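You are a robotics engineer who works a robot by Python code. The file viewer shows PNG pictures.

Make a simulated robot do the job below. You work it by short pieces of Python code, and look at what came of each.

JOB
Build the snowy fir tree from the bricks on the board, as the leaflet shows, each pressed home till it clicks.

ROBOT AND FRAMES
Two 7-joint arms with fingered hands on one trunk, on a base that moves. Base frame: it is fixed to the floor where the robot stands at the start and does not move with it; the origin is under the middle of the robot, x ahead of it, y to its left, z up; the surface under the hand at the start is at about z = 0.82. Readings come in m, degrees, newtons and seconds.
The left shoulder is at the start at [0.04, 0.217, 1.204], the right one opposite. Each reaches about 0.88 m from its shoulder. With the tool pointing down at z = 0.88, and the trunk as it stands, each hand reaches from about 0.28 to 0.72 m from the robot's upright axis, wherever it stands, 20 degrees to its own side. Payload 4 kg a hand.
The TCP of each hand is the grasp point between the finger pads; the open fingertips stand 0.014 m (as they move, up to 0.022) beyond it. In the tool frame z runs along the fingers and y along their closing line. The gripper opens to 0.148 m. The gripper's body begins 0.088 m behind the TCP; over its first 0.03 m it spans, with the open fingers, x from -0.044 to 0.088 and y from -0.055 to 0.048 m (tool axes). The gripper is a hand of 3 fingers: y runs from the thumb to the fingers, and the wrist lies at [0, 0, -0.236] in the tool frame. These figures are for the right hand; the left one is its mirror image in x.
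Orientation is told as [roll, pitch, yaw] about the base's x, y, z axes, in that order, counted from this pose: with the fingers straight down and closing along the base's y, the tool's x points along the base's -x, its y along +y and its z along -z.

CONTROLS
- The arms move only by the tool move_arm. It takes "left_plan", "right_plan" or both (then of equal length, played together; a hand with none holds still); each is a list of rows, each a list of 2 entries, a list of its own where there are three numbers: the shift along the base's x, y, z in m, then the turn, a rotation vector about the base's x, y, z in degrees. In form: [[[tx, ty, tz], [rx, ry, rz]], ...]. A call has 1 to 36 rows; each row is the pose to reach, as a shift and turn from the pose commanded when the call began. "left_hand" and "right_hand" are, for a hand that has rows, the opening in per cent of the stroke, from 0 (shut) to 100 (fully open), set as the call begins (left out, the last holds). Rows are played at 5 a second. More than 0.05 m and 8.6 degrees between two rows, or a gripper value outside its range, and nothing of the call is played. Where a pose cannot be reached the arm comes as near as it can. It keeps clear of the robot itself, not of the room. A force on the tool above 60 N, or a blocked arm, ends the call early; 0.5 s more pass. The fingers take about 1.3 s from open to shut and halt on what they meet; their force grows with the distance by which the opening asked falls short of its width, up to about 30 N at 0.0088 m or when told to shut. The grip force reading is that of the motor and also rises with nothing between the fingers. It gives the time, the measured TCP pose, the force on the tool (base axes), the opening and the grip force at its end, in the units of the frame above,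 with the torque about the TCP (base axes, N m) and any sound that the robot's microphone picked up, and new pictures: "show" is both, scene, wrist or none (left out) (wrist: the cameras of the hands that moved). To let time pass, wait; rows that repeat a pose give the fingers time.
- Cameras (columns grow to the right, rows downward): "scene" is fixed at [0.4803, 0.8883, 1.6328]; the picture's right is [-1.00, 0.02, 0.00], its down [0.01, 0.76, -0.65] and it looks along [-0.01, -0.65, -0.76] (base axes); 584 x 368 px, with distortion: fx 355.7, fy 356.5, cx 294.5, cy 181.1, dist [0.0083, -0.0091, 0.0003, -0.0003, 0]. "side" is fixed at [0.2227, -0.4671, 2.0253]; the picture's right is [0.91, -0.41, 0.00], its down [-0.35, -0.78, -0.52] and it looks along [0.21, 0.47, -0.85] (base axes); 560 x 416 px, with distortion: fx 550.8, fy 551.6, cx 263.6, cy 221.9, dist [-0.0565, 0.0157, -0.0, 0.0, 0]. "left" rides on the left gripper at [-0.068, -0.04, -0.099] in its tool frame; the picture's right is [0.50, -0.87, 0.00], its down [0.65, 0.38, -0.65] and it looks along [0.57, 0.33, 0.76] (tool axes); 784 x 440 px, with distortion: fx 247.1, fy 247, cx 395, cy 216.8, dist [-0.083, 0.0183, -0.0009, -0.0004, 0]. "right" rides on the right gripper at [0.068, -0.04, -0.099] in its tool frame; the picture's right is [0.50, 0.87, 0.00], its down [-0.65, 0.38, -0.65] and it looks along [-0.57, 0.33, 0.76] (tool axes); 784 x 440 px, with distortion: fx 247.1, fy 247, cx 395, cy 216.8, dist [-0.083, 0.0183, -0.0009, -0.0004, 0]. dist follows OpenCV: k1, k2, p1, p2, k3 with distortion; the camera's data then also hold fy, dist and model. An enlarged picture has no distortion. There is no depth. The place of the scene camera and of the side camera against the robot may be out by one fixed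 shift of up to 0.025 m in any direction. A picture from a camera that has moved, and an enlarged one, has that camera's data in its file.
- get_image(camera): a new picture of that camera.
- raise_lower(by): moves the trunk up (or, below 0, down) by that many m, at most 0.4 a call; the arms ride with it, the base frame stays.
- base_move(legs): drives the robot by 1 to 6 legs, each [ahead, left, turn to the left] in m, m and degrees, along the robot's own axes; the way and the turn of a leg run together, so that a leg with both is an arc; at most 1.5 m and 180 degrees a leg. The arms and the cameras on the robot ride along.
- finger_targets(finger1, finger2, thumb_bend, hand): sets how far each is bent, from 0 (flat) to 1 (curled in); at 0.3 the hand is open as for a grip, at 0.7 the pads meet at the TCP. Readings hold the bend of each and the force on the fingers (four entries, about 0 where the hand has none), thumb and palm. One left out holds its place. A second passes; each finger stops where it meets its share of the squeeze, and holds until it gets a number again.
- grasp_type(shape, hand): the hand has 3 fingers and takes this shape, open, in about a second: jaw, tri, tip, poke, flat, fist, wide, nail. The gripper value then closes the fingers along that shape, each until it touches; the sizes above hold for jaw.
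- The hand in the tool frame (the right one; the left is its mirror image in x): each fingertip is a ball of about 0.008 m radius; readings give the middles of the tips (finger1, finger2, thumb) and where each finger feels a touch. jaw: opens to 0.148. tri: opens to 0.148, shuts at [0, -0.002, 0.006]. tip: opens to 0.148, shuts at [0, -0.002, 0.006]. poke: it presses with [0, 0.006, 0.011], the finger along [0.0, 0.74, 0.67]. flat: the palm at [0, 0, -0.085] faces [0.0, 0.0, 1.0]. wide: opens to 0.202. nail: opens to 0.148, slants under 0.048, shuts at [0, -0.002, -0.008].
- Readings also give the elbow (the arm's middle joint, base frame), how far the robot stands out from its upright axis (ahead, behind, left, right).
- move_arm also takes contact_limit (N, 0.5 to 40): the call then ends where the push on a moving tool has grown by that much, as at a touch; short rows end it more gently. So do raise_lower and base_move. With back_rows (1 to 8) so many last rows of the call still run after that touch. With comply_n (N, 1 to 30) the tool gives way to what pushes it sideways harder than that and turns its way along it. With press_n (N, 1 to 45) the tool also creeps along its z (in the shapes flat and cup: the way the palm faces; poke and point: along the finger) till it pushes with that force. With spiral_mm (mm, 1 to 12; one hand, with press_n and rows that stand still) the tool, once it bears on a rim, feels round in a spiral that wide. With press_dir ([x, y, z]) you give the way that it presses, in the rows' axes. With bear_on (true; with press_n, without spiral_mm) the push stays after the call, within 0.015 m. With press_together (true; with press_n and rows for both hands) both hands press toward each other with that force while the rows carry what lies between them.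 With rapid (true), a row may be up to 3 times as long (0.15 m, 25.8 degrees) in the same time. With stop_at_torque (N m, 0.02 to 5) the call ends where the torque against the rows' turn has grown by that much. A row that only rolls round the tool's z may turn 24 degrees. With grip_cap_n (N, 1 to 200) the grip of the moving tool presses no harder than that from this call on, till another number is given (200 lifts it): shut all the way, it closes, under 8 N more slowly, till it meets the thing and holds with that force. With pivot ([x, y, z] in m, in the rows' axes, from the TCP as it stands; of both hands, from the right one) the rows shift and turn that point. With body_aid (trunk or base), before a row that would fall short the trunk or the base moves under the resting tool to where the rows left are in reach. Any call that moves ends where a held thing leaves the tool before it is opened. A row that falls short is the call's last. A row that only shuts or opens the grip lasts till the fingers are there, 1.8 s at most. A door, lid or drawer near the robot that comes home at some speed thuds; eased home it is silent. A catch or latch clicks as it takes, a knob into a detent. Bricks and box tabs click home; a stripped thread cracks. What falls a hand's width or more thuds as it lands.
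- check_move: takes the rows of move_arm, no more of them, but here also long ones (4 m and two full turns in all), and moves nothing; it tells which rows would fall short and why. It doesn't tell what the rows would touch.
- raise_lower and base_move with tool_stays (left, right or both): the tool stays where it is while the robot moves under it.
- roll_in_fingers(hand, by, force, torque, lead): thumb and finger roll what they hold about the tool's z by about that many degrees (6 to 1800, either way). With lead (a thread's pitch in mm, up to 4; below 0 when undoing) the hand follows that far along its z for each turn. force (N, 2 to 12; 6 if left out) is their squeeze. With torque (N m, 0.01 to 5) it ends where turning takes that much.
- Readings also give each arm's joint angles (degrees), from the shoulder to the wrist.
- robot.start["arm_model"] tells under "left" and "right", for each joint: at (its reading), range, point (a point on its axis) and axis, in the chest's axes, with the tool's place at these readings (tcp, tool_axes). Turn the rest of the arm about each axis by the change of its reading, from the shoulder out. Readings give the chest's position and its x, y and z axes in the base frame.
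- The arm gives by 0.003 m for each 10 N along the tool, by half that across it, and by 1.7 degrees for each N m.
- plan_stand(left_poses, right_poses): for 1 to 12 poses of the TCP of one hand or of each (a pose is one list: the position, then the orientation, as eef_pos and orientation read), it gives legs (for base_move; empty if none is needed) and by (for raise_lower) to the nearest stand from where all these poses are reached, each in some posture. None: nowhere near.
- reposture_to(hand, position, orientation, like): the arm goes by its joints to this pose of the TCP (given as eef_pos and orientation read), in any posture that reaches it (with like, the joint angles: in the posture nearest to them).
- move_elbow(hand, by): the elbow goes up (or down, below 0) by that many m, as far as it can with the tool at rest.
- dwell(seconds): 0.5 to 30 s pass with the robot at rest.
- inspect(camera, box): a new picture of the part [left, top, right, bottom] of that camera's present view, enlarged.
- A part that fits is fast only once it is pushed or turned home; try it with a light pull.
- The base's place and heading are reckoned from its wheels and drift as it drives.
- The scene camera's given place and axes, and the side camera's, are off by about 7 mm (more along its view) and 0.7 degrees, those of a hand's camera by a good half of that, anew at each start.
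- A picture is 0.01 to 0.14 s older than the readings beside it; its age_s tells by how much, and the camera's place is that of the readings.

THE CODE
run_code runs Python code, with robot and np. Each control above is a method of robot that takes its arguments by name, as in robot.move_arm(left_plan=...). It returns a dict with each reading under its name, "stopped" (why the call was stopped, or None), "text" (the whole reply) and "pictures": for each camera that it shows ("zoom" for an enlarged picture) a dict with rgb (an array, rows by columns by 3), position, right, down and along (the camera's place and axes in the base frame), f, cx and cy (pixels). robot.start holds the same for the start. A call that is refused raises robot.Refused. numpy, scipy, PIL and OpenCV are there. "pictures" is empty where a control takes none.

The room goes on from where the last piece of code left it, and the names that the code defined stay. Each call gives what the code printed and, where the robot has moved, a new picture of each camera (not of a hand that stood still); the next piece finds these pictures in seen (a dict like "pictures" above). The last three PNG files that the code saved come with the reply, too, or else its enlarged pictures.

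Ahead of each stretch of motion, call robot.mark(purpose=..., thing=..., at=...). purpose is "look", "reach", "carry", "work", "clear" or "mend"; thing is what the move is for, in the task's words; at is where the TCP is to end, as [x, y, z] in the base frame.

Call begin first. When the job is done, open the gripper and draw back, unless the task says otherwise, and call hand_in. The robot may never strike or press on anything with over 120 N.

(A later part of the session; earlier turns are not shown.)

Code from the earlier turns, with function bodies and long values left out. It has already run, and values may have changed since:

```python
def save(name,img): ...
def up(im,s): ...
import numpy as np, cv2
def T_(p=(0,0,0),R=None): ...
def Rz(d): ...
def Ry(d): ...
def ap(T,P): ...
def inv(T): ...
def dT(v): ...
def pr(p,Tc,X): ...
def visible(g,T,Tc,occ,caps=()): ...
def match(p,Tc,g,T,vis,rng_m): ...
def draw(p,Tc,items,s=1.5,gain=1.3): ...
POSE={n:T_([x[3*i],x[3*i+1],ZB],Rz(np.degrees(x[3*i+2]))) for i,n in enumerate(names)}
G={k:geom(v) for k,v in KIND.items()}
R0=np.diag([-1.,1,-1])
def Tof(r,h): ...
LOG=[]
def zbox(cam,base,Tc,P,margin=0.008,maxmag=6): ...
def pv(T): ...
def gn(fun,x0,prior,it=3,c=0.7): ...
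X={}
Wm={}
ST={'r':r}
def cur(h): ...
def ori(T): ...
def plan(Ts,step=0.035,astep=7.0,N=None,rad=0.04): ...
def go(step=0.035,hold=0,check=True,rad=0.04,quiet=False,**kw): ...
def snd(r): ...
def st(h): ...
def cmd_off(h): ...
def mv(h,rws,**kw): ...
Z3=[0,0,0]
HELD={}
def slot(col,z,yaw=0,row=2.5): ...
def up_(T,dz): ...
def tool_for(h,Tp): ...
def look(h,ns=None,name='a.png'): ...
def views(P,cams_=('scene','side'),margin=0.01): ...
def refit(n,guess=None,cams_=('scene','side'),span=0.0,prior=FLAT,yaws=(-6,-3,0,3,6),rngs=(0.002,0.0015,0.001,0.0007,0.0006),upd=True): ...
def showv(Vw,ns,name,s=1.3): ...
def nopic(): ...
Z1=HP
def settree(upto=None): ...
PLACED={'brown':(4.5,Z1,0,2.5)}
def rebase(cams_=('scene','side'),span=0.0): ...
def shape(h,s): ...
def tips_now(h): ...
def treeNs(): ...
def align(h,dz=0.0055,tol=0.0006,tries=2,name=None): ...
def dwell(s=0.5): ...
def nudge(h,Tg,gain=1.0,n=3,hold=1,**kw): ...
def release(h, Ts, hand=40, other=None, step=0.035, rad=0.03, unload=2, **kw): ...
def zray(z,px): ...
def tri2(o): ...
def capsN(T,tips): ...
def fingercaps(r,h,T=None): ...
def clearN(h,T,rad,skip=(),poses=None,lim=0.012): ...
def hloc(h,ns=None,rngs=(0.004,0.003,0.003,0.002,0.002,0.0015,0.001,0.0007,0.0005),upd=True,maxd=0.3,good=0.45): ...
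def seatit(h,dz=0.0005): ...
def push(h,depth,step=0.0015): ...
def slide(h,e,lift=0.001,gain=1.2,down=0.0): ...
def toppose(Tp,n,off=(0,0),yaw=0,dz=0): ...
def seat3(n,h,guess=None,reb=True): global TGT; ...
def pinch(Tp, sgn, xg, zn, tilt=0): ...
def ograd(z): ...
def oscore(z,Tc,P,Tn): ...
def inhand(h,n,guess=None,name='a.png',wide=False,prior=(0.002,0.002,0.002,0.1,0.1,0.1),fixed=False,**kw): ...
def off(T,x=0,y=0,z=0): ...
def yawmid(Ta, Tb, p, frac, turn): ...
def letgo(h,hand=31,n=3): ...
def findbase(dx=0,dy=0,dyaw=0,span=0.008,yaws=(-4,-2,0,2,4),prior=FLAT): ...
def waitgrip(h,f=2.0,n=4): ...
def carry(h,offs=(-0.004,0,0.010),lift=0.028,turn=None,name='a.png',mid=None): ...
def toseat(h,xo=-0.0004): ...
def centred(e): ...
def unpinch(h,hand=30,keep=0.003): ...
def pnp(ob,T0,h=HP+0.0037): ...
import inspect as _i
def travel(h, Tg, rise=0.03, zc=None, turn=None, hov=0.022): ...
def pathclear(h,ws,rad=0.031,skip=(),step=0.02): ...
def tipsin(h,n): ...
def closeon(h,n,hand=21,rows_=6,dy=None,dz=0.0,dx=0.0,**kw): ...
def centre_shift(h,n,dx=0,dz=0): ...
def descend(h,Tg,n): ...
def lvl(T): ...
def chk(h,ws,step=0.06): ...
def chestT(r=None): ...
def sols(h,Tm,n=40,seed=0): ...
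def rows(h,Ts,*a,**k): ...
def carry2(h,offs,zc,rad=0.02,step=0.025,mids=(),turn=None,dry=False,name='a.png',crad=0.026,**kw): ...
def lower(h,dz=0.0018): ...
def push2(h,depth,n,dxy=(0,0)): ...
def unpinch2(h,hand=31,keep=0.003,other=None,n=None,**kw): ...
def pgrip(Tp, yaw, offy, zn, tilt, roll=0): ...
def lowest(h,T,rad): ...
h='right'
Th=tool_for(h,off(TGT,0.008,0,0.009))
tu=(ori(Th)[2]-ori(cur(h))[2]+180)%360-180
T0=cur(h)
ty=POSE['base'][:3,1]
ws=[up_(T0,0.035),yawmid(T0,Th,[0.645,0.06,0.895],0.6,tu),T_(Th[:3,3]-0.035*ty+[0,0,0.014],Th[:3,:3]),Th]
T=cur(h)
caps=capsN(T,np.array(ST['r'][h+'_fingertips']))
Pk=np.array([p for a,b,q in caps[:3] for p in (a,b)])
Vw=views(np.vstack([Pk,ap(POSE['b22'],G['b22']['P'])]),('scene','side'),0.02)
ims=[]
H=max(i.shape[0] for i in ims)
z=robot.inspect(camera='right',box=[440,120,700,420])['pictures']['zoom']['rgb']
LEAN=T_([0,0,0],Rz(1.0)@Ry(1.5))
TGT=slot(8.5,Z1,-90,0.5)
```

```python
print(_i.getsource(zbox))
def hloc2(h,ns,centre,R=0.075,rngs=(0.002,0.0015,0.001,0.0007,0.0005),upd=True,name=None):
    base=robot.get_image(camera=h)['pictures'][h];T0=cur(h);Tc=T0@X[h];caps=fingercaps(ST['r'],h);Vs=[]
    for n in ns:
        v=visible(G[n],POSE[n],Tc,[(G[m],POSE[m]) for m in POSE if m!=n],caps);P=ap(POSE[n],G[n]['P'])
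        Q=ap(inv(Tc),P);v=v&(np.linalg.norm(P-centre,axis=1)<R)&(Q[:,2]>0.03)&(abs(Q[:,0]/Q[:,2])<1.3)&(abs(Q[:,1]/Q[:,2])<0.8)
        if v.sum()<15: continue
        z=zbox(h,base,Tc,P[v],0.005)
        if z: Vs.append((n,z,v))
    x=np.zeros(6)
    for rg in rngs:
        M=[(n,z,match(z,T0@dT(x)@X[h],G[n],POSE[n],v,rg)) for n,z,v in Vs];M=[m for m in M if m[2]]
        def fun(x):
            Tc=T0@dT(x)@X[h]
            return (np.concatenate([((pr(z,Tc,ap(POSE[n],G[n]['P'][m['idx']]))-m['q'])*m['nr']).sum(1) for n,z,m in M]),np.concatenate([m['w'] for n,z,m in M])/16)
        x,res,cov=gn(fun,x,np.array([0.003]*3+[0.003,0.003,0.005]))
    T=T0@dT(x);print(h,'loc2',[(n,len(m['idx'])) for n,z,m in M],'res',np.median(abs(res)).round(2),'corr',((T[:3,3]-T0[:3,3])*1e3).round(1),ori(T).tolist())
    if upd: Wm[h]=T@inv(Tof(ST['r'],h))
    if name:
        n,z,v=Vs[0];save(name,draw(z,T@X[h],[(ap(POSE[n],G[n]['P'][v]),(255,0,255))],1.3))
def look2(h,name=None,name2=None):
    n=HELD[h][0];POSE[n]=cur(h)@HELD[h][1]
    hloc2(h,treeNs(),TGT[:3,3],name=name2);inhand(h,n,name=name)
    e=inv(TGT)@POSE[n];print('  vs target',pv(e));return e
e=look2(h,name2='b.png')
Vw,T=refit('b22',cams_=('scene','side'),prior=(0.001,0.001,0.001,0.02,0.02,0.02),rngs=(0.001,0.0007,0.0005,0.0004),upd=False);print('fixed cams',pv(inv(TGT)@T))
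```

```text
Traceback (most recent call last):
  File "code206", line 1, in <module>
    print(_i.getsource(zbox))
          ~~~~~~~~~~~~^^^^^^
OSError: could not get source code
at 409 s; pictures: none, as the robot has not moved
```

```python
def hloc2(h,ns,centre,R=0.075,rngs=(0.002,0.0015,0.001,0.0007,0.0005),upd=True,name=None):
    base=robot.get_image(camera=h)['pictures'][h];T0=cur(h);Tc=T0@X[h];caps=fingercaps(ST['r'],h);Vs=[]
    for n in ns:
        v=visible(G[n],POSE[n],Tc,[(G[m],POSE[m]) for m in POSE if m!=n],caps);P=ap(POSE[n],G[n]['P'])
        Q=ap(inv(Tc),P);v=v&(np.linalg.norm(P-centre,axis=1)<R)&(Q[:,2]>0.03)&(abs(Q[:,0]/Q[:,2])<1.3)&(abs(Q[:,1]/Q[:,2])<0.8)
        if v.sum()<15: continue
        z=zbox(h,base,Tc,P[v],0.005)
        if z: Vs.append((n,z,v))
    x=np.zeros(6)
    for rg in rngs:
        M=[(n,z,match(z,T0@dT(x)@X[h],G[n],POSE[n],v,rg)) for n,z,v in Vs];M=[m for m in M if m[2]]
        def fun(x):
            Tc=T0@dT(x)@X[h]
            return (np.concatenate([((pr(z,Tc,ap(POSE[n],G[n]['P'][m['idx']]))-m['q'])*m['nr']).sum(1) for n,z,m in M]),np.concatenate([m['w'] for n,z,m in M])/16)
        x,res,cov=gn(fun,x,np.array([0.003]*3+[0.003,0.003,0.005]))
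    T=T0@dT(x);print(h,'loc2',[(n,len(m['idx'])) for n,z,m in M],'res',np.median(abs(res)).round(2),'corr',((T[:3,3]-T0[:3,3])*1e3).round(1),ori(T).tolist())
    if upd: Wm[h]=T@inv(Tof(ST['r'],h))
    if name:
        n,z,v=Vs[0];save(name,draw(z,T@X[h],[(ap(POSE[n],G[n]['P'][v]),(255,0,255))],1.3))
def look2(h,name=None,name2=None):
    n=HELD[h][0];POSE[n]=cur(h)@HELD[h][1]
    hloc2(h,treeNs(),TGT[:3,3],name=name2);inhand(h,n,name=name)
    e=inv(TGT)@POSE[n];print('  vs target',pv(e));return e
e=look2(h,name2='b.png')
Vw,T=refit('b22',cams_=('scene','side'),prior=(0.001,0.001,0.001,0.02,0.02,0.02),rngs=(0.001,0.0007,0.0005,0.0004),upd=False);print('fixed cams',pv(inv(TGT)@T))
```

```text
right loc2 [('base', 215), ('brown', 21), ('g28', 18), ('sB', 38), ('w28', 29), ('b12', 56)] res 0.45 corr [0.1 0.1 0. ] [12.19, -0.92, 23.19]
  held b22 res 0.35 inl 157 / 188 tool [ -0.1  15.9 -15.2] [ -0.1 -10.4 -92.3] map [0.5897 0.3074 0.8455] [  0.3   1.8 -69. ]
  vs target ([0.6, 0.3, 6.7], [0.29, 1.8, 0.73])
b22 fit res 0.22 n 246 d [0.1 0.1 0.2] [ 0.3 -0.   0.1] sd [0.22 0.19 0.23]
    [0.5899 0.3073 0.8457] [  0.6    1.77 -68.96]
fixed cams ([0.7, 0.4, 6.9], [0.59, 1.77, 0.81])
at 409 s; pictures: b.png
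```

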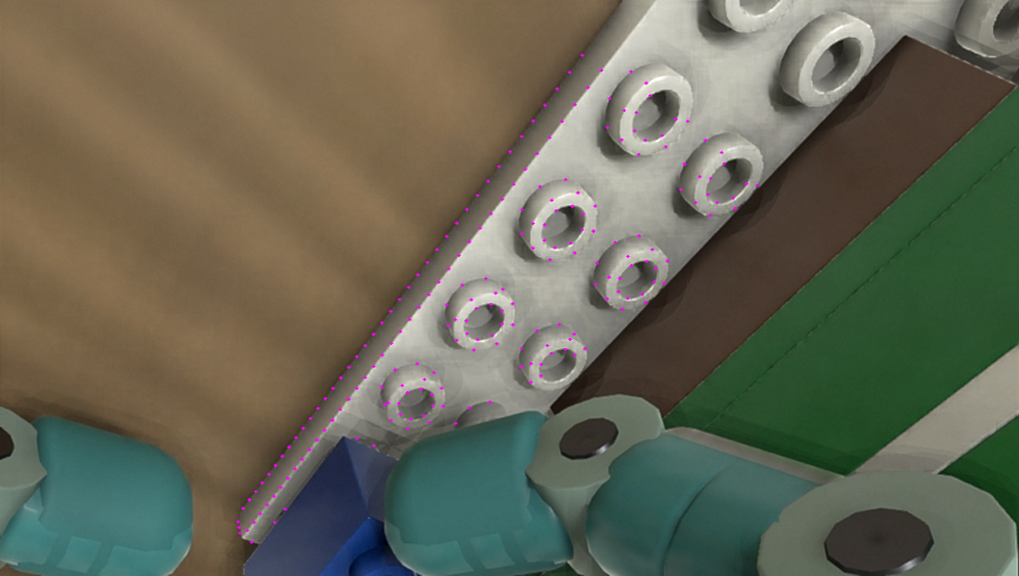

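```python
r=nudge(h,tool_for(h,up_(TGT,0.0015)@T_([0,0,0],Rz(0.5)@Ry(0.8))),1.0,n=4)
rebase();TGT=slot(8.5,Z1,-90,0.5)
e=look2(h);print(centred(e),cmd_off(h).mean(0));nopic()
```

```text
nudge [-0.5  0.6 -4.9] [-1.04 -0.07 -0.23] F [0.1, -0.6, 3.1] ff [24.8, 24.4, 0.0, 0.0, 0.0, 0.0] None None
base fit res 0.19 n 909 d [-0.3  0.2 -0. ] [ 0.  0. -0.] sd [0.07 0.08 0.  ]
    [0.5178 0.3158 0.8324] [ 0.   0.  20.2]
right loc2 [('base', 204), ('brown', 19), ('g28', 24), ('sB', 42), ('w28', 28), ('b12', 46)] res 0.58 corr [0.1 0.9 0.2] [11.41, -0.44, 22.71]
  held b22 res 0.31 inl 160 / 189 tool [ -0.2  15.8 -15.2] [ -0.4 -11.1 -92.4] map [0.5888 0.308  0.8418] [ -0.4   0.3 -69.7]
  vs target ([-0.2, -0.1, 3.1], [-0.42, 0.33, 0.12])
True [ 0.06666667  0.26666667 -2.2       ]
at 411 s; pictures: scene, right, side, n.png
```

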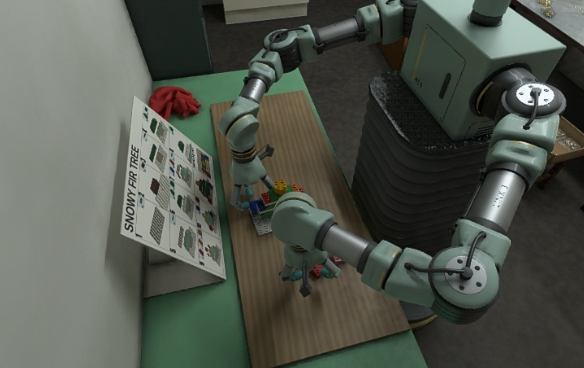

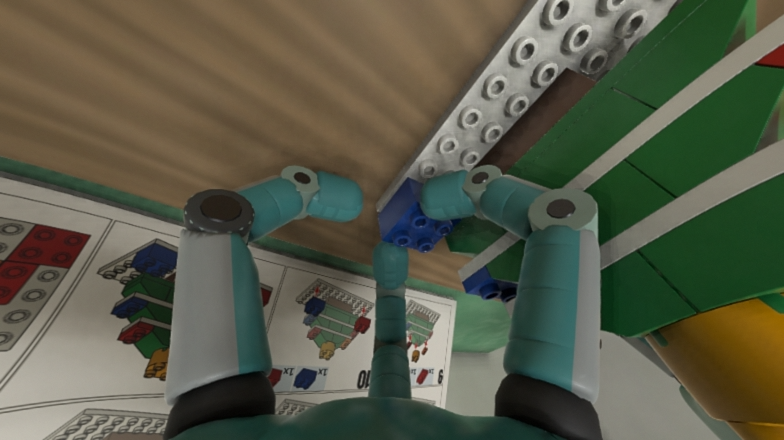

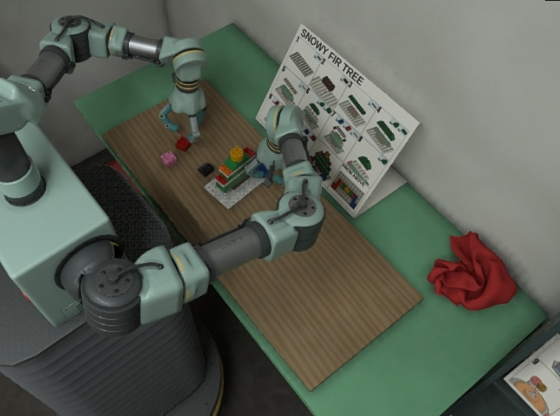

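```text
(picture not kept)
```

```python
robot.mark(purpose='work',thing='blue 2x2 brick',at=list(map(float,tool_for(h,TGT)[:3,3])))
hd=push2(h,0.012,9,(0,0));print(hd)
rebase();TGT=slot(8.5,Z1,-90,0.5)
e=look2(h,name='a.png');print(cmd_off(h).mean(0))
```

```text
right t 413.4 map [0.5973 0.2928 0.8483] [11.91 -0.74 22.9 ] F [-2.1, -1.9, 17.5] M [0.18, 0.1, 0.0] w 0.0332 gf 0.2 stop None
  bend [0.65, 0.66, 0.55] tips [[22.4, 12.0, -9.9], [-22.2, 12.0, -9.1], [0.4, -24.7, -7.8]] ff [34.2, 32.0, 0.0, 0.1, 0.0, 0.1] q [77.0, 11.0, -90.0, 70.0, -120.0, 87.0, 115.0]
  >> right_touch [[0.0159, 0.014, -0.0007], [-0.0153, 0.0143, -0.0013], None]
  >> heard click
click
base fit res 0.2 n 914 d [ 0.  0. -0.] [0. 0. 0.] sd [0.07 0.08 0.  ]
    [0.5179 0.3159 0.8324] [ 0.    0.   20.21]
right loc2 [('base', 203), ('brown', 17), ('g28', 33), ('sB', 41), ('w28', 24), ('b12', 32)] res 0.44 corr [-0.8 -1.2  0.5] [11.91, -0.67, 22.84]
  held b22 res 0.25 inl 158 / 181 tool [ -0.6  15.7 -13.8] [ -0.4 -11.9 -92.5] map [0.589  0.3083 0.8385] [ -0.2  -0.  -69.6]
  vs target ([-0.3, 0.1, -0.2], [-0.21, -0.01, 0.16])
[-1.6        -1.2        -9.33333333]
at 413 s; pictures: scene, right, side, a.png
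```

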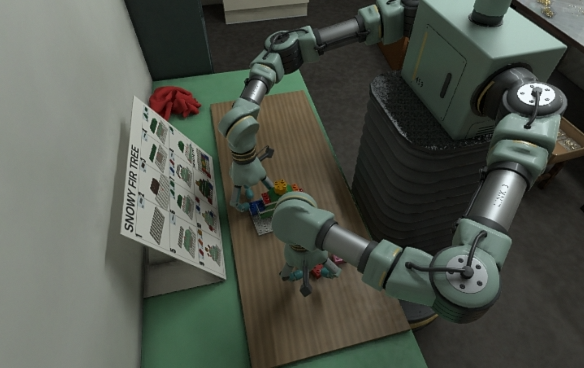

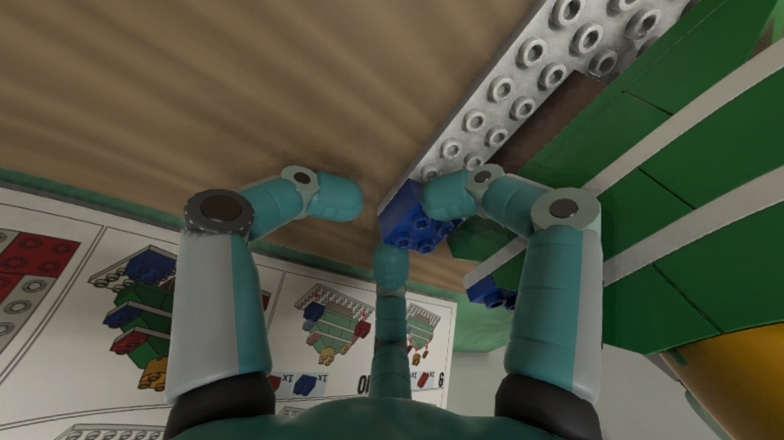

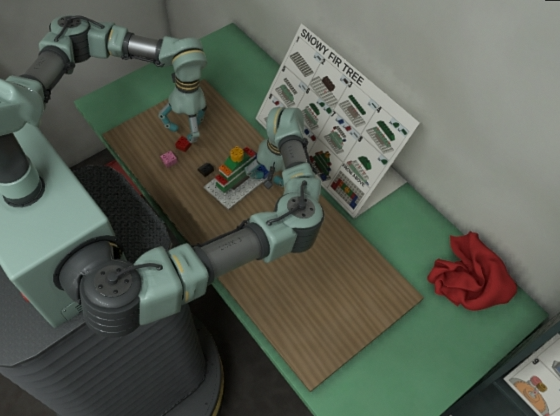

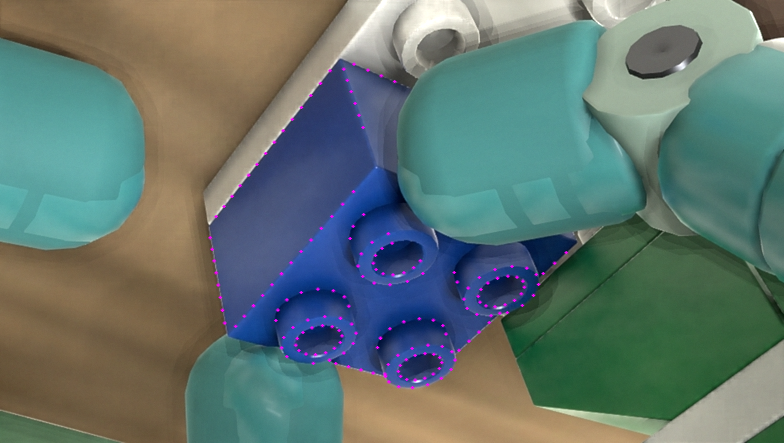

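```python
PLACED['b22']=(8.5,Z1,-90,0.5);settree()
hloc('left',['r22','pink','black']);refit('r22',cams_=('scene','side','left'));hloc('left',['r22','pink','black'])
TL=pgrip(POSE['r22'],84,-0.007,0.0168,11);print(pv(inv(TL)@cur('left')),clearN('left',TL,0.031,['r22']))
h='right';o=cmd_off(h).mean(0)/1000;F=np.array(ST['r'][h+'_force']);n=18
d=np.array([F[0]*0.00035,F[1]*0.00035,-o[2]-0.0025]);side=inv(Wm[h])[:3,:3]@(-POSE['base'][:3,1])*0.003
pr_=[[list(map(float,d*min(1,(i+1)/3)+side*np.clip((i-2)/10,0,1))),Z3] for i in range(n)]
pl_=[[list(map(float,a)),list(map(float,b))] for a,b in descend('left',TL,n)]
robot.mark(purpose='clear',thing='blue 2x2 brick',at=list(map(float,cur(h)[:3,3])))
HELD.pop(h,None)
r=robot.move_arm(right_plan=pr_,left_plan=pl_,right_hand=30);ST['r']=r;LOG.append(r);st('right');st('left');snd(r)
for i in range(6):
    if max(r[h+'_finger forces'])<0.4: break
    r=dwell(0.6);print('  wait',r[h+'_finger forces'],r[h+'_width'])
Vw=findbase(span=0.006,yaws=(-4,-2,0,2,4));hloc2('right',treeNs(),POSE['b22'][:3,3],rngs=(0.004,0.003,0.002,0.0015,0.001,0.0007,0.0005));tipsin('right','b22')
print(clearN('right',cur('right'),0.030,lim=0.006))
hloc('left',['r22','pink','black']);tipsin('left','r22');print(pv(inv(TL)@cur('left')));showv(Vw,treeNs(),'b.png')
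```

```text
left loc ['r22', 'pink', 'black'] res 0.63 n 479 corr [ 1.  -0.7 -0.5] -> [0.4444 0.4976 0.8724] [10.75, -0.2, 119.28]
r22 fit res 0.35 n 489 d [ 0.1  0.  -0. ] [ 0.  -0.   0.1] sd [0.06 0.05 0.  ]
    [0.4267 0.4864 0.8324] [ 0.   -0.   35.42]
left loc ['r22', 'pink', 'black'] res 0.59 n 472 corr [0.  0.1 0.2] -> [0.4444 0.4977 0.8725] [10.66, -0.25, 119.27]
([-1.1, 4.6, -26.6], [0.34, -0.27, 0.1]) []
right t 418.2 map [0.5967 0.2855 0.8459] [11.41 -0.27 22.84] F [0.4, 0.0, 0.8] M [0.02, 0.0, -0.01] w 0.0423 gf 0.0 stop None
  bend [0.62, 0.62, 0.51] tips [[26.1, 15.1, -8.5], [-26.1, 14.9, -7.8], [-0.4, -30.0, -7.9]] ff [0.0, 0.0, 0.0, 0.1, 0.0, 0.0] q [77.0, 12.0, -91.0, 71.0, -120.0, 87.0, 115.0]
left t 418.2 map [0.4439 0.4953 0.8445] [ 10.96   0.15 119.17] F [-0.2, -0.9, 0.2] M [0.02, -0.01, 0.01] w 0.0473 gf 0.0 stop None
  bend [0.62, 0.61, 0.5] tips [[-25.3, 16.6, -8.0], [27.0, 16.3, -8.4], [0.7, -30.9, -7.8]] ff [0.0, 0.0, 0.1, 0.0, 0.1, 0.0] q [72.0, 45.0, -86.0, 96.0, -127.0, 106.0, 31.0]
base fit res 0.15 n 841 d [-0.5 -0.6 -0. ] [ 0.  -0.  -0.1] sd [0.08 0.08 0.  ]
    [0.517  0.3139 0.8324] [ 0.   -0.   20.09]
right loc2 [('base', 184), ('g28', 29), ('sB', 48), ('w28', 22), ('b12', 25), ('b22', 213)] res 0.42 corr [-0.4  1.4  0.2] [11.38, -0.29, 22.76]
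tips in b22 [[8.7, -25.4, 18.5], [6.3, 26.8, 18.0], [51.5, 3.2, 9.1]]
[('w28', 3.1, 2), ('g28', 5.0, 1), ('g24', 4.1, 2), ('g22', 3.1, 2), ('b22', 1.0, 0), ('brown', 5.5, 1)]
left loc ['r22', 'pink', 'black'] res 0.56 n 468 corr [0.4 0.9 0.8] -> [0.4443 0.4961 0.8453] [10.99, 0.13, 119.27]
tips in r22 [[8.0, 24.5, 23.9], [2.8, -27.6, 24.4], [51.5, -6.4, 14.7]]
([0.2, 0.3, 0.3], [0.0, 0.1, 0.17])
at 418 s; pictures: scene, right, left, side, b.png
```

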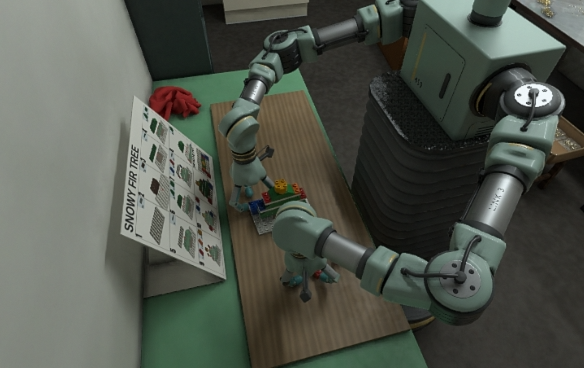

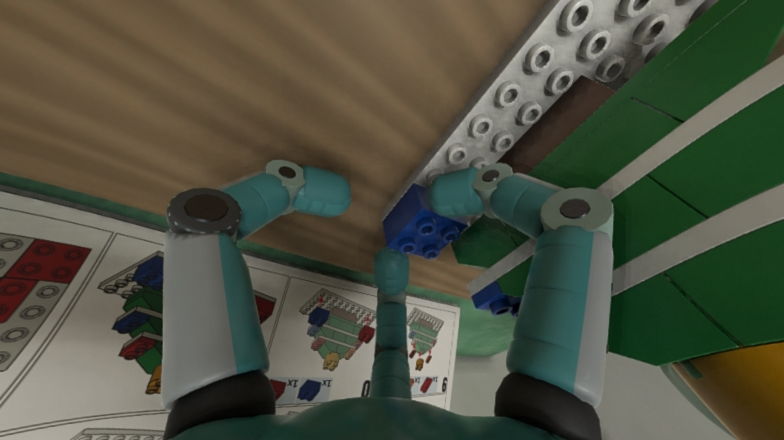

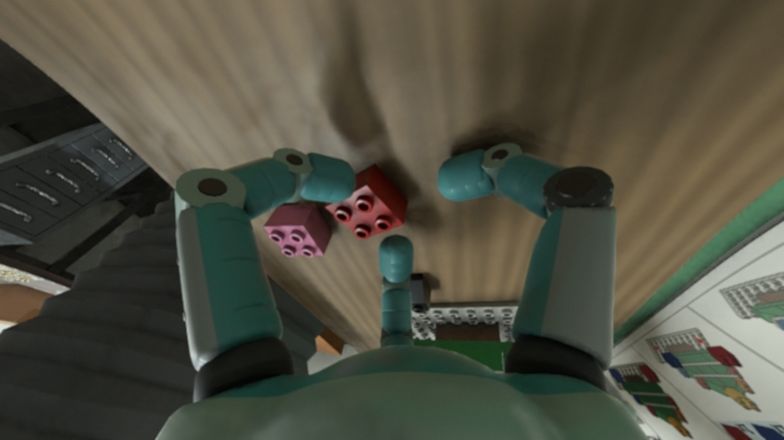

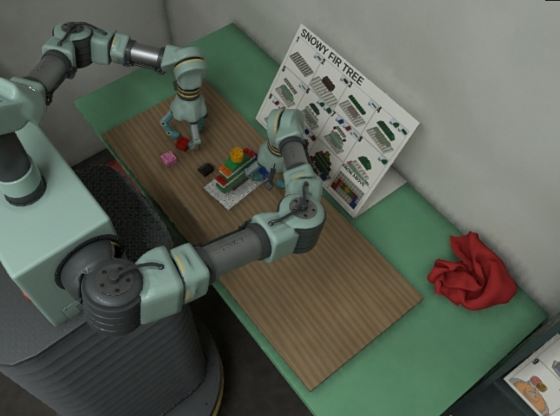

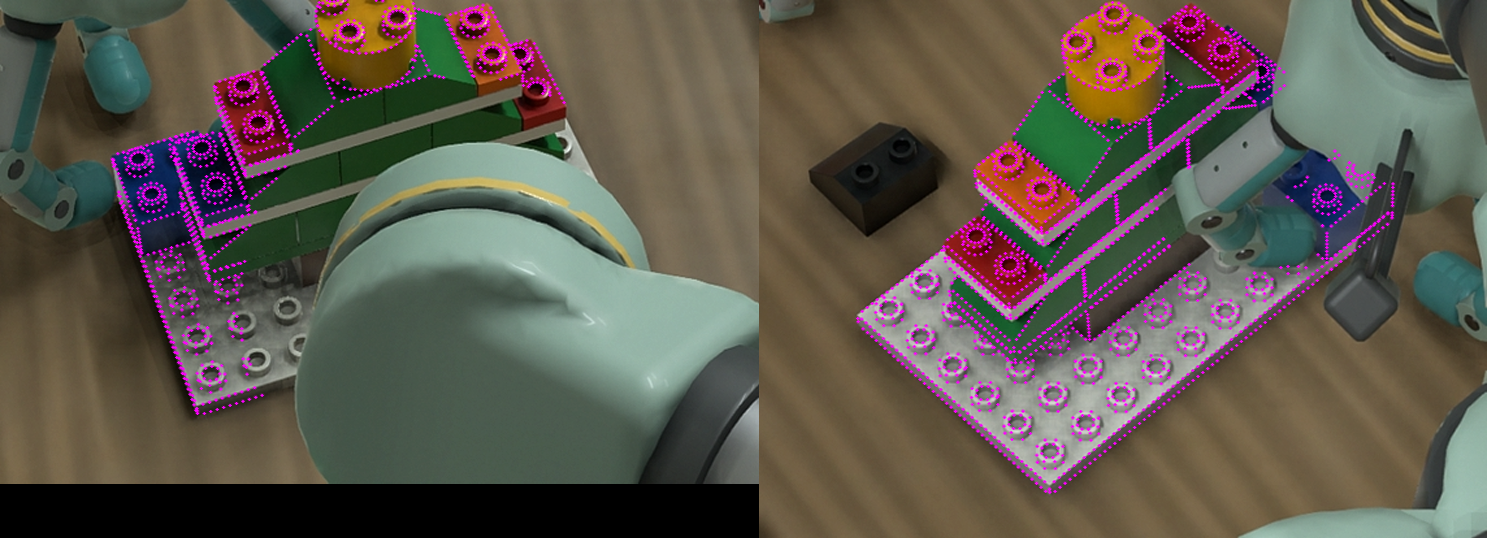

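```python
T0=cur('right');ty=POSE['base'][:3,1]
T1=T_(T0[:3,3]-0.012*ty+[0,0,0.010],T0[:3,:3]);T2=T_(T0[:3,3]-0.05*ty+[0,0,0.04],T0[:3,:3])
TE=T_([0.54,-0.10,0.99],Rz(22)@R0)
ws=[T1,T2,TE];pathclear('right',ws,0.030,step=0.008)
pl=[T_(T0[:3,3]-0.004*ty+[0,0,0.003],T0[:3,:3])]+plan([T1]+ws[1:],0.035,rad=0.03);pl.insert(1,T1)
pr_=rows('right',pl);N=len(pr_)
dL=centre_shift('left','r22',dx=0.0018,dz=0.0);pl_=[[list(map(float,dL)),Z3]]*N;print(N,dL)
c=robot.check_move(right_plan=pr_,left_plan=pl_);print(c['text'][:60])
if c['text'].startswith('every row'):
    robot.mark(purpose='clear',thing='blue 2x2 brick',at=list(map(float,TE[:3,3])))
    r=robot.move_arm(right_plan=pr_,left_plan=pl_,left_hand=21,grip_cap_n=200);ST['r']=r;LOG.append(r);st('left');st('right');snd(r)
    rebase();hloc('left',['pink','black']+treeNs())
    im=inhand('left','r22',POSE['r22'],name='a.png',wide=True)
    P4={k:POSE[k] for k in treeNs()}
    TGT=slot(0.5,Z1,-90,0.5);T=tool_for('left',TGT);print(ori(T),T[:3,3],clearN('left',T,0.025,poses=P4),lowest('left',T,0.025))
```

```text
[0.598 0.284 0.849] 23 [('base', 8.8, 0), ('w28', 6.5, 2), ('g28', 8.3, 1), ('g24', 7.7, 1), ('g22', 6.4, 2), ('b22', 1.3, 0), ('sF', 9.1, 2), ('brown', 9.4, 1)]
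   [0.6   0.278 0.854] 23 [('b22', 3.7, 0)]
   [0.602 0.273 0.859] 23 [('b22', 9.0, 0)]
16 [ 0.00097743  0.00191762 -0.00000254]
every row is in reach
left fingertips at the last pose, as n
left t 422.8 map [0.4459 0.4985 0.8454] [ 10.99   0.13 119.27] F [0.2, -0.4, 1.3] M [-0.01, -0.01, 0.01] w 0.032 gf 0.2 stop None
  bend [0.65, 0.65, 0.55] tips [[-22.9, 12.3, -7.4], [21.4, 12.4, -7.9], [0.0, -24.8, -8.1]] ff [8.8, 8.9, 0.0, 0.0, 0.0, 0.0] q [73.0, 45.0, -86.0, 95.0, -127.0, 106.0, 30.0]
right t 422.8 map [ 0.5378 -0.0977  0.9912] [-0.02 -0.09 22.36] F [0.2, -0.7, 0.2] M [0.02, -0.04, 0.0] w 0.0428 gf 0.1 stop None
  bend [0.62, 0.62, 0.51] tips [[26.1, 15.1, -8.5], [-26.1, 14.9, -7.8], [-0.4, -30.0, -7.9]] ff [0.0, 0.0, 0.0, 0.1, 0.0, 0.0] q [99.0, 68.0, -96.0, 120.0, -122.0, 110.0, 98.0]
  >> left_touch [[-0.0162, 0.0135, 0.0007], [0.0157, 0.0138, -0.0001], None]
base fit res 0.19 n 903 d [-0.  -0.1 -0. ] [0.  0.  0.1] sd [0.07 0.08 0.  ]
    [0.517  0.3137 0.8324] [ 0.    0.   20.15]
left loc ['pink', 'black', 'base', 'brown', 'g28', 'g24'] res 0.47 n 632 corr [-0.4 -1.4 -0.3] -> [0.4455 0.4971 0.8451] [10.93, 0.14, 119.3]
  held r22 res 0.59 inl 134 / 187 tool [ -0.2  17.  -16.6] [ -0.5 -11.1 -87. ] map [0.4283 0.4872 0.8321] [-0.1 -0.2 32.3]
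[11.1   0.07 17.17] [0.47398342 0.24269575 0.8517279 ] [('base', 11.3, 0), ('brown', 9.0, 1), ('g28', 7.0, 1), ('g24', 5.7, 1), ('sE', 9.6, 1), ('w28', 4.5, 2), ('sA', 5.8, 2), ('g22', 3.8, 2), ('w26', 8.7, 2), ('sC', 11.5, 2)] 0.010234097783138774
at 423 s; pictures: scene, right, left, side, a.png
```

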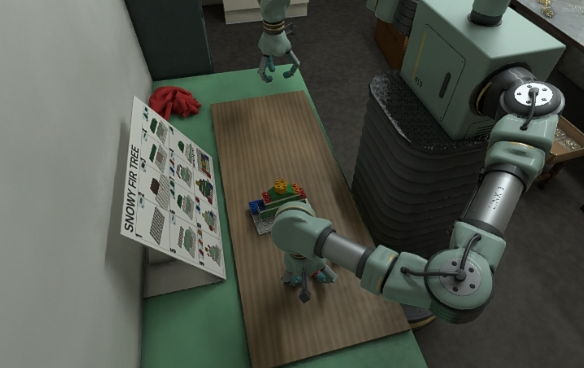

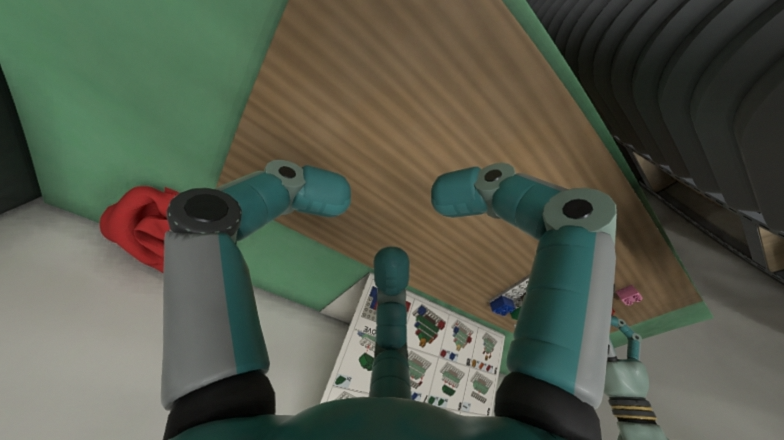

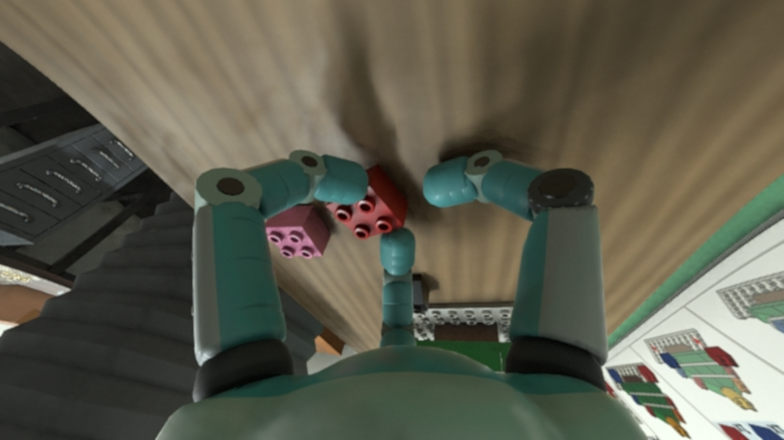

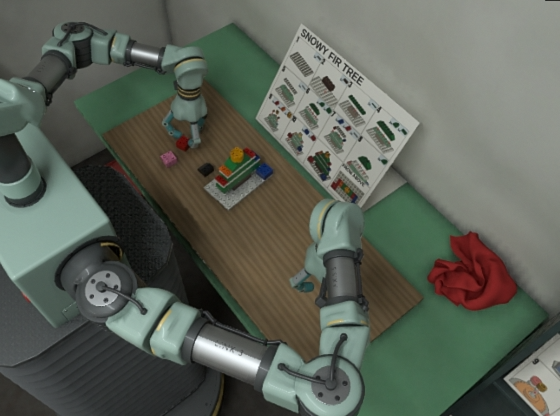

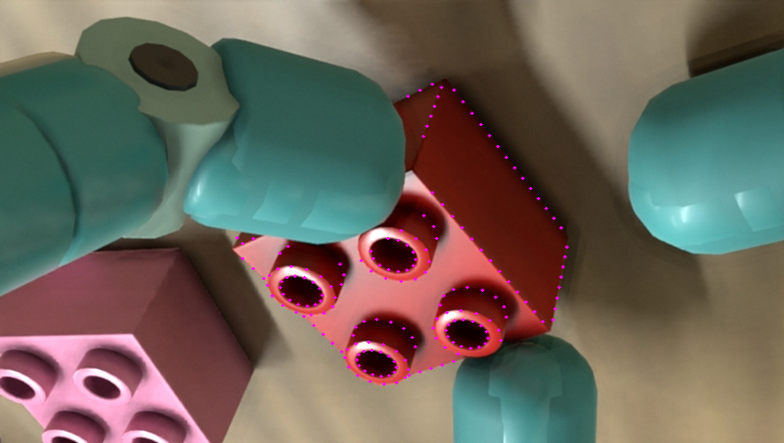

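```python
h='left'
Th=tool_for(h,off(TGT,0.007,0,0.009));T0=cur(h);tu=(ori(Th)[2]-ori(T0)[2]+180)%360-180;print(tu,Th[:3,3])
ty=POSE['base'][:3,1];tx=POSE['base'][:3,0]
ws=[up_(T0,0.05),yawmid(T0,Th,[0.415,0.37,0.955],0.5,tu),yawmid(T0,Th,[0.44,0.225,0.935],0.97,tu),T_(Th[:3,3]-0.025*ty+[0,0,0.016],Th[:3,:3]),Th]
pathclear(h,ws,0.025,skip=('r22',),step=0.012)
# the carried brick against the rest
m=1
for T in plan([T0]+ws,0.008,rad=0.025):
    P=ap(T@HELD[h][1],G['r22']['P'][::7])
    for n in treeNs()+['pink','black']:
        g=G[n];p=ap(inv(POSE[n]),P);dd=np.linalg.norm(np.maximum(np.abs(p-[0,0,g['h']/2+0.002])-[g['a'],g['b'],g['h']/2+0.002],0),axis=1).min()
        if dd<m: m=dd;w=(n,T[:3,3].round(3))
print(m,w)
pl=plan([T0]+ws,0.03,rad=0.025);print(len(pl),robot.check_move(left_plan=rows(h,pl))['text'])
```

```text
-102.13 [0.4763948 0.2361242 0.8607279]
   [0.476 0.236 0.861] 17 [('w26', 11.6, 2), ('g22', 10.8, 2)]
0.005507538261762535 ('base', array([0.476, 0.236, 0.861]))
22 every row is in reach
left fingertips at the last pose, as now bent (base frame): [[0.492, 0.253, 0.87], [0.45, 0.24, 0.871], [0.481, 0.212, 0.864]]
at 423 s; pictures: scene, side
```

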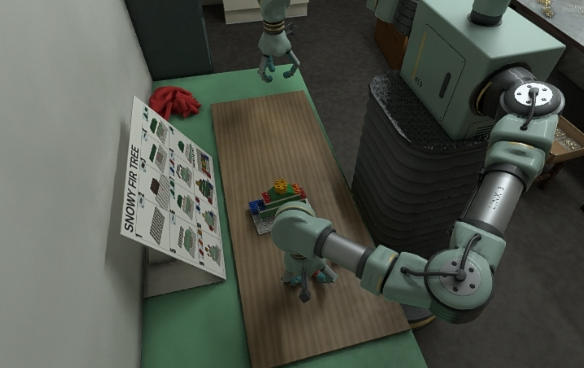

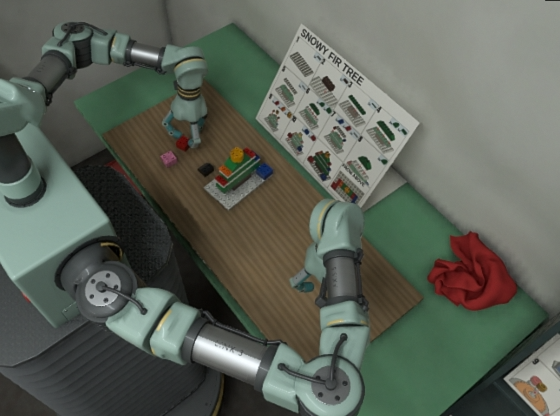

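```python
robot.mark(purpose='carry',thing='red 2x2 brick',at=list(map(float,tool_for(h,TGT)[:3,3])))
r=go(left=ws,rad=0.025,step=0.024,hold=1)
rebase();TGT=slot(0.5,Z1,-90,0.5)
POSE['r22']=cur(h)@HELD[h][1]
hloc2(h,treeNs(),TGT[:3,3],R=0.11,rngs=(0.004,0.003,0.003,0.002,0.0015,0.001,0.0007,0.0005))
e=look2(h,name='a.png',name2='b.png')
Vw,T=refit('r22',cams_=('scene','side'),prior=(0.001,0.001,0.001,0.02,0.02,0.02),rngs=(0.001,0.0007,0.0005,0.0004),upd=False);print('fixed cams',pv(inv(TGT)@T))
T=tool_for(h,TGT);print(ori(T),clearN(h,T,0.025,poses={k:POSE[k] for k in treeNs()},lim=0.006))
```

```text
left t 428.0 map [0.4754 0.234  0.86  ] [11.3   0.33 17.4 ] F [0.9, 0.1, -0.3] M [0.02, 0.01, 0.03] w 0.0319 gf 0.2 stop None
  bend [0.65, 0.65, 0.55] tips [[-22.0, 11.3, -8.2], [21.4, 12.4, -7.9], [0.0, -24.8, -8.1]] ff [19.8, 19.8, 0.0, 0.1, 0.1, 0.0] q [86.0, 4.0, -105.0, 94.0, -128.0, 105.0, -29.0]
  err ([-1.0, -2.1, -0.7], [0.11, 0.31, 0.23])
  >> left_touch [[-0.0155, 0.0136, -0.0002], [0.0164, 0.0145, -0.0004], None]
base fit res 0.18 n 935 d [ 0.   0.2 -0. ] [-0. -0. -0.] sd [0.08 0.08 0.  ]
    [0.5169 0.314  0.8324] [-0.   -0.   20.14]
left loc2 [('base', 252), ('brown', 48), ('g28', 58), ('g24', 36), ('sE', 33), ('w28', 48), ('g22', 23), ('sF', 17), ('rL', 32), ('w26', 23), ('sC', 35), ('sD', 24)] res 0.76 corr [-0.3  0.7  0.3] [11.27, 0.39, 17.33]
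left loc2 [('base', 163), ('brown', 19), ('g28', 24), ('sE', 33), ('w28', 23), ('rL', 33)] res 0.4 corr [-0.  -0.1  0.1] [11.27, 0.38, 17.32]
  held r22 res 0.38 inl 151 / 183 tool [ -0.3  17.3 -16.2] [  0.3 -10.4 -86.8] map [0.4688 0.2537 0.8478] [  0.6   0.8 -69.5]
  vs target ([8.0, -2.0, 9.1], [0.57, 0.84, 0.36])
r22 fit res 0.24 n 134 d [0.3 0.2 0. ] [ 0.  -0.1 -0. ] sd [0.26 0.25 0.31]
    [0.469  0.2535 0.8478] [  0.62   0.75 -69.53]
fixed cams ([8.3, -1.8, 9.1], [0.62, 0.75, 0.32])
[10.4   0.9  16.95] [('g24', 5.3, 1), ('w28', 3.9, 2), ('g22', 3.5, 2)]
at 428 s; pictures: scene, left, side, b.png, a.png
```

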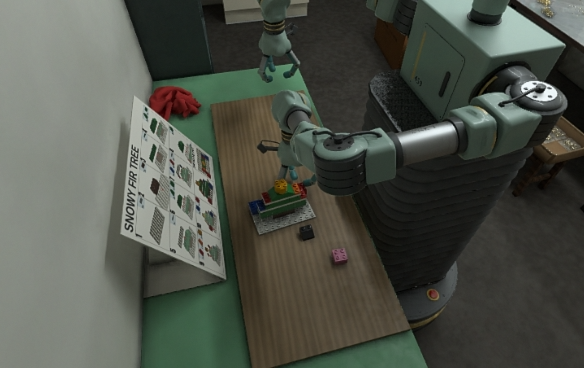

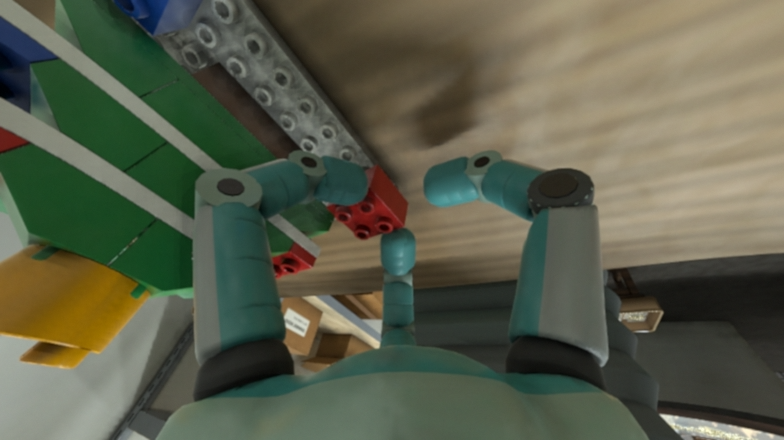

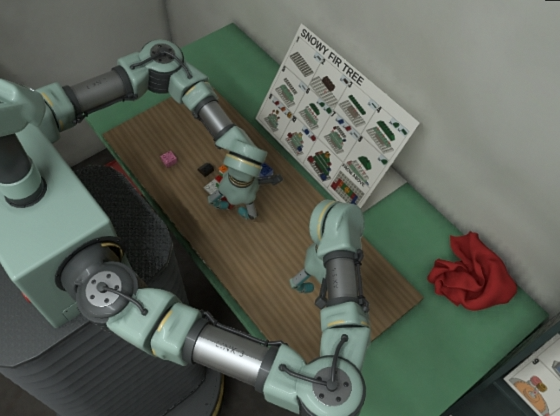

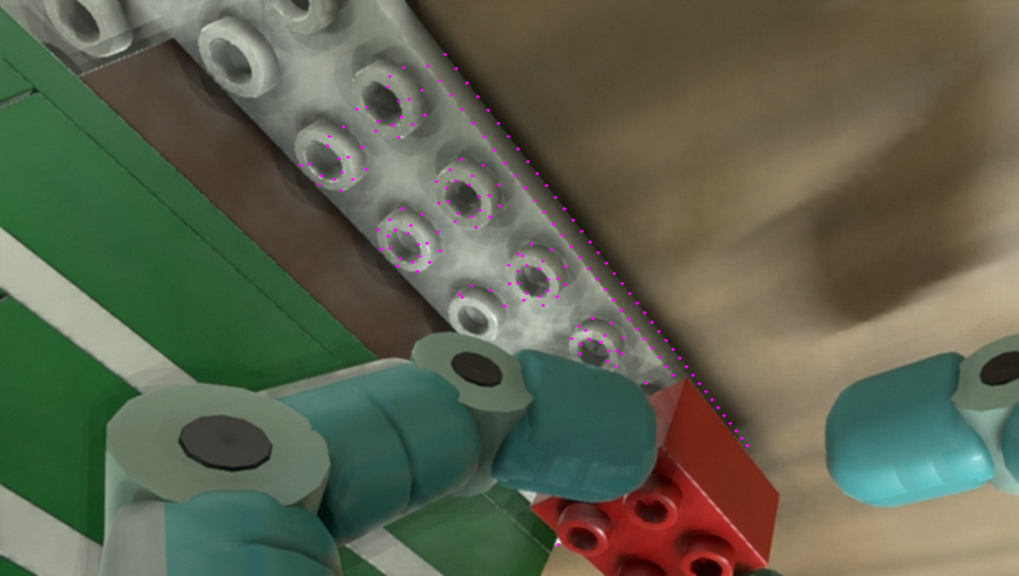

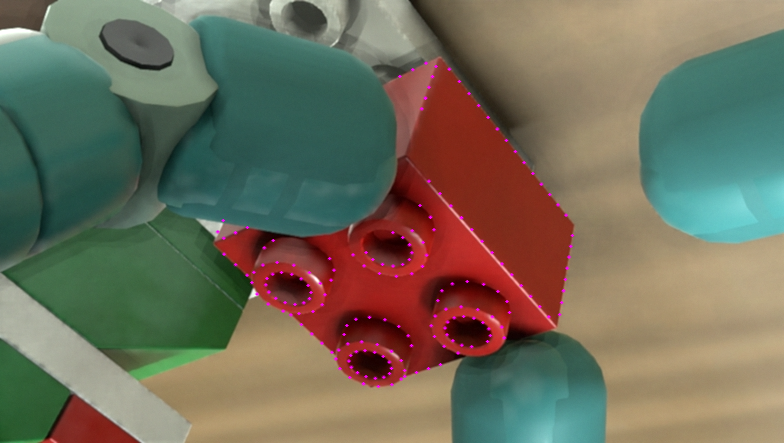

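```python
r=nudge(h,tool_for(h,off(TGT,0.0007,0,0.0062)@T_([0,0,0],Ry(0.5))),1.0,n=4,hold=0)
rebase();TGT=slot(0.5,Z1,-90,0.5)
e=look2(h);nopic()
```

```text
nudge [-0.6  7.6 -2.7] [-0.52  0.42 -0.35] F [-0.4, 0.6, -0.3] ff [22.3, 22.4, 0.0, 0.0, 0.0, 0.0] None None
base fit res 0.17 n 915 d [-0. -0. -0.] [-0. -0. -0.] sd [0.08 0.08 0.  ]
    [0.5169 0.314  0.8324] [-0.   -0.   20.13]
left loc2 [('base', 195), ('brown', 17), ('sE', 37), ('w28', 31), ('rL', 62)] res 0.4 corr [-0.1 -1.5  0.2] [10.86, 0.6, 16.83]
  held r22 res 0.38 inl 155 / 184 tool [ -0.2  17.2 -16.2] [  0.4 -10.5 -86.8] map [0.469  0.2614 0.8456] [  0.4   0.4 -70.1]
  vs target ([0.9, 0.9, 6.8], [0.37, 0.43, -0.18])
at 429 s; pictures: scene, left, side, n.png
```

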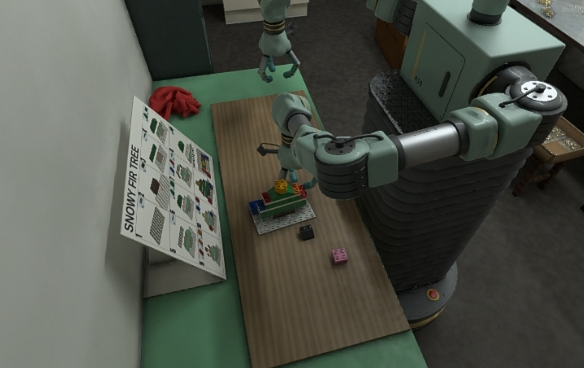

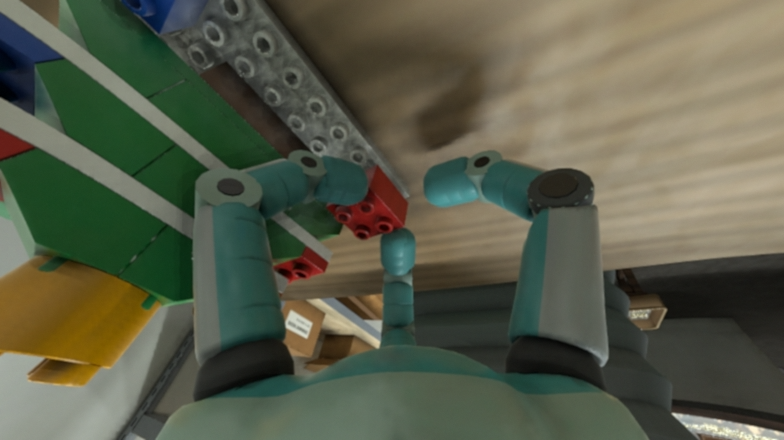

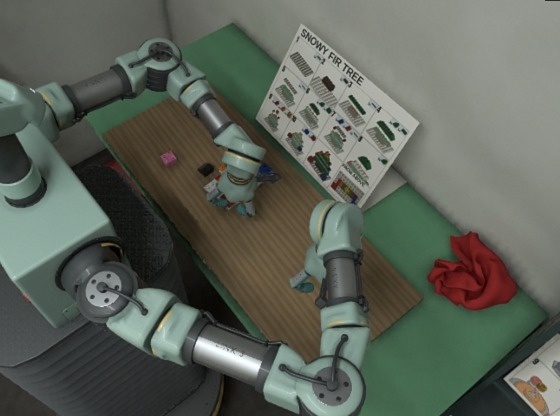

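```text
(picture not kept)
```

```python
a,b=rows(h,[tool_for(h,up_(TGT,0.0016))])[0];a=np.array(a);b=np.array(b)
r=mv(h,[(a*[.6,.6,0.12],b*.6),(a*[1,1,.35],b),(a*[1,1,.7],b),(a,b),(a,b)])
rebase();TGT=slot(0.5,Z1,-90,0.5)
e=look2(h);print(centred(e),cmd_off(h).mean(0));nopic()
```

```text
left t 431.1 map [0.4747 0.2417 0.8551] [10.46  0.8  17.13] F [-0.1, -0.6, 2.4] M [0.02, 0.0, 0.03] w 0.0319 gf 0.1 stop None
  bend [0.65, 0.65, 0.55] tips [[-22.0, 11.3, -8.2], [21.4, 12.4, -7.9], [0.0, -24.8, -8.1]] ff [25.7, 26.4, 0.1, 0.0, 0.1, 0.0] q [85.0, 6.0, -105.0, 95.0, -128.0, 103.0, -29.0]
  >> left_touch [[-0.0157, 0.0137, 0.0005], [0.016, 0.0142, -0.0009], None]
base fit res 0.19 n 942 d [-0.1 -0.1 -0. ] [-0. -0.  0.] sd [0.08 0.08 0.  ]
    [0.5169 0.3139 0.8324] [-0.   -0.   20.16]
left loc2 [('base', 180), ('brown', 17), ('g28', 21), ('sE', 44), ('w28', 26), ('rL', 44)] res 0.46 corr [-0.6  1.4 -0.5] [10.43, 0.88, 17.05]
  held r22 res 0.39 inl 157 / 184 tool [ -0.2  17.3 -16. ] [  0.4 -10.  -87.2] map [0.4679 0.2621 0.842 ] [ -0.    0.4 -70.2]
  vs target ([-0.2, 0.2, 3.3], [-0.01, 0.42, -0.37])
True [-0.8         1.6        -1.76666667]
at 431 s; pictures: scene, left, side, n.png
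```

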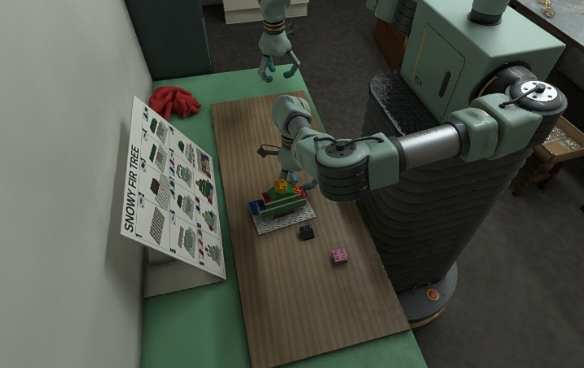

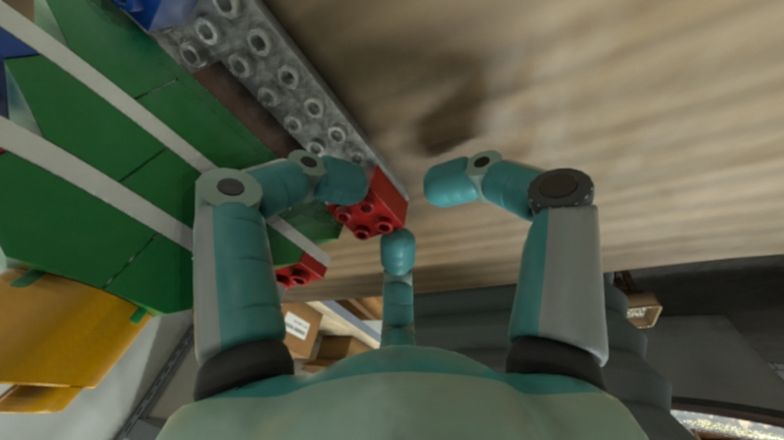

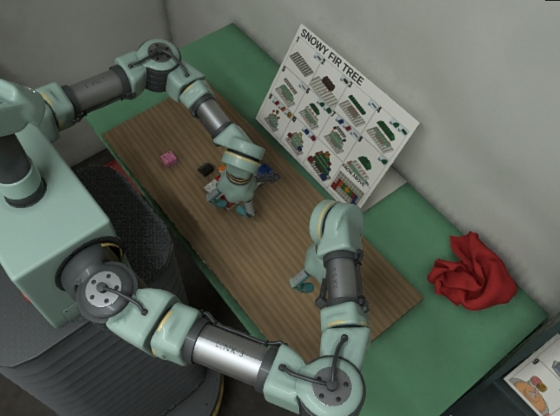

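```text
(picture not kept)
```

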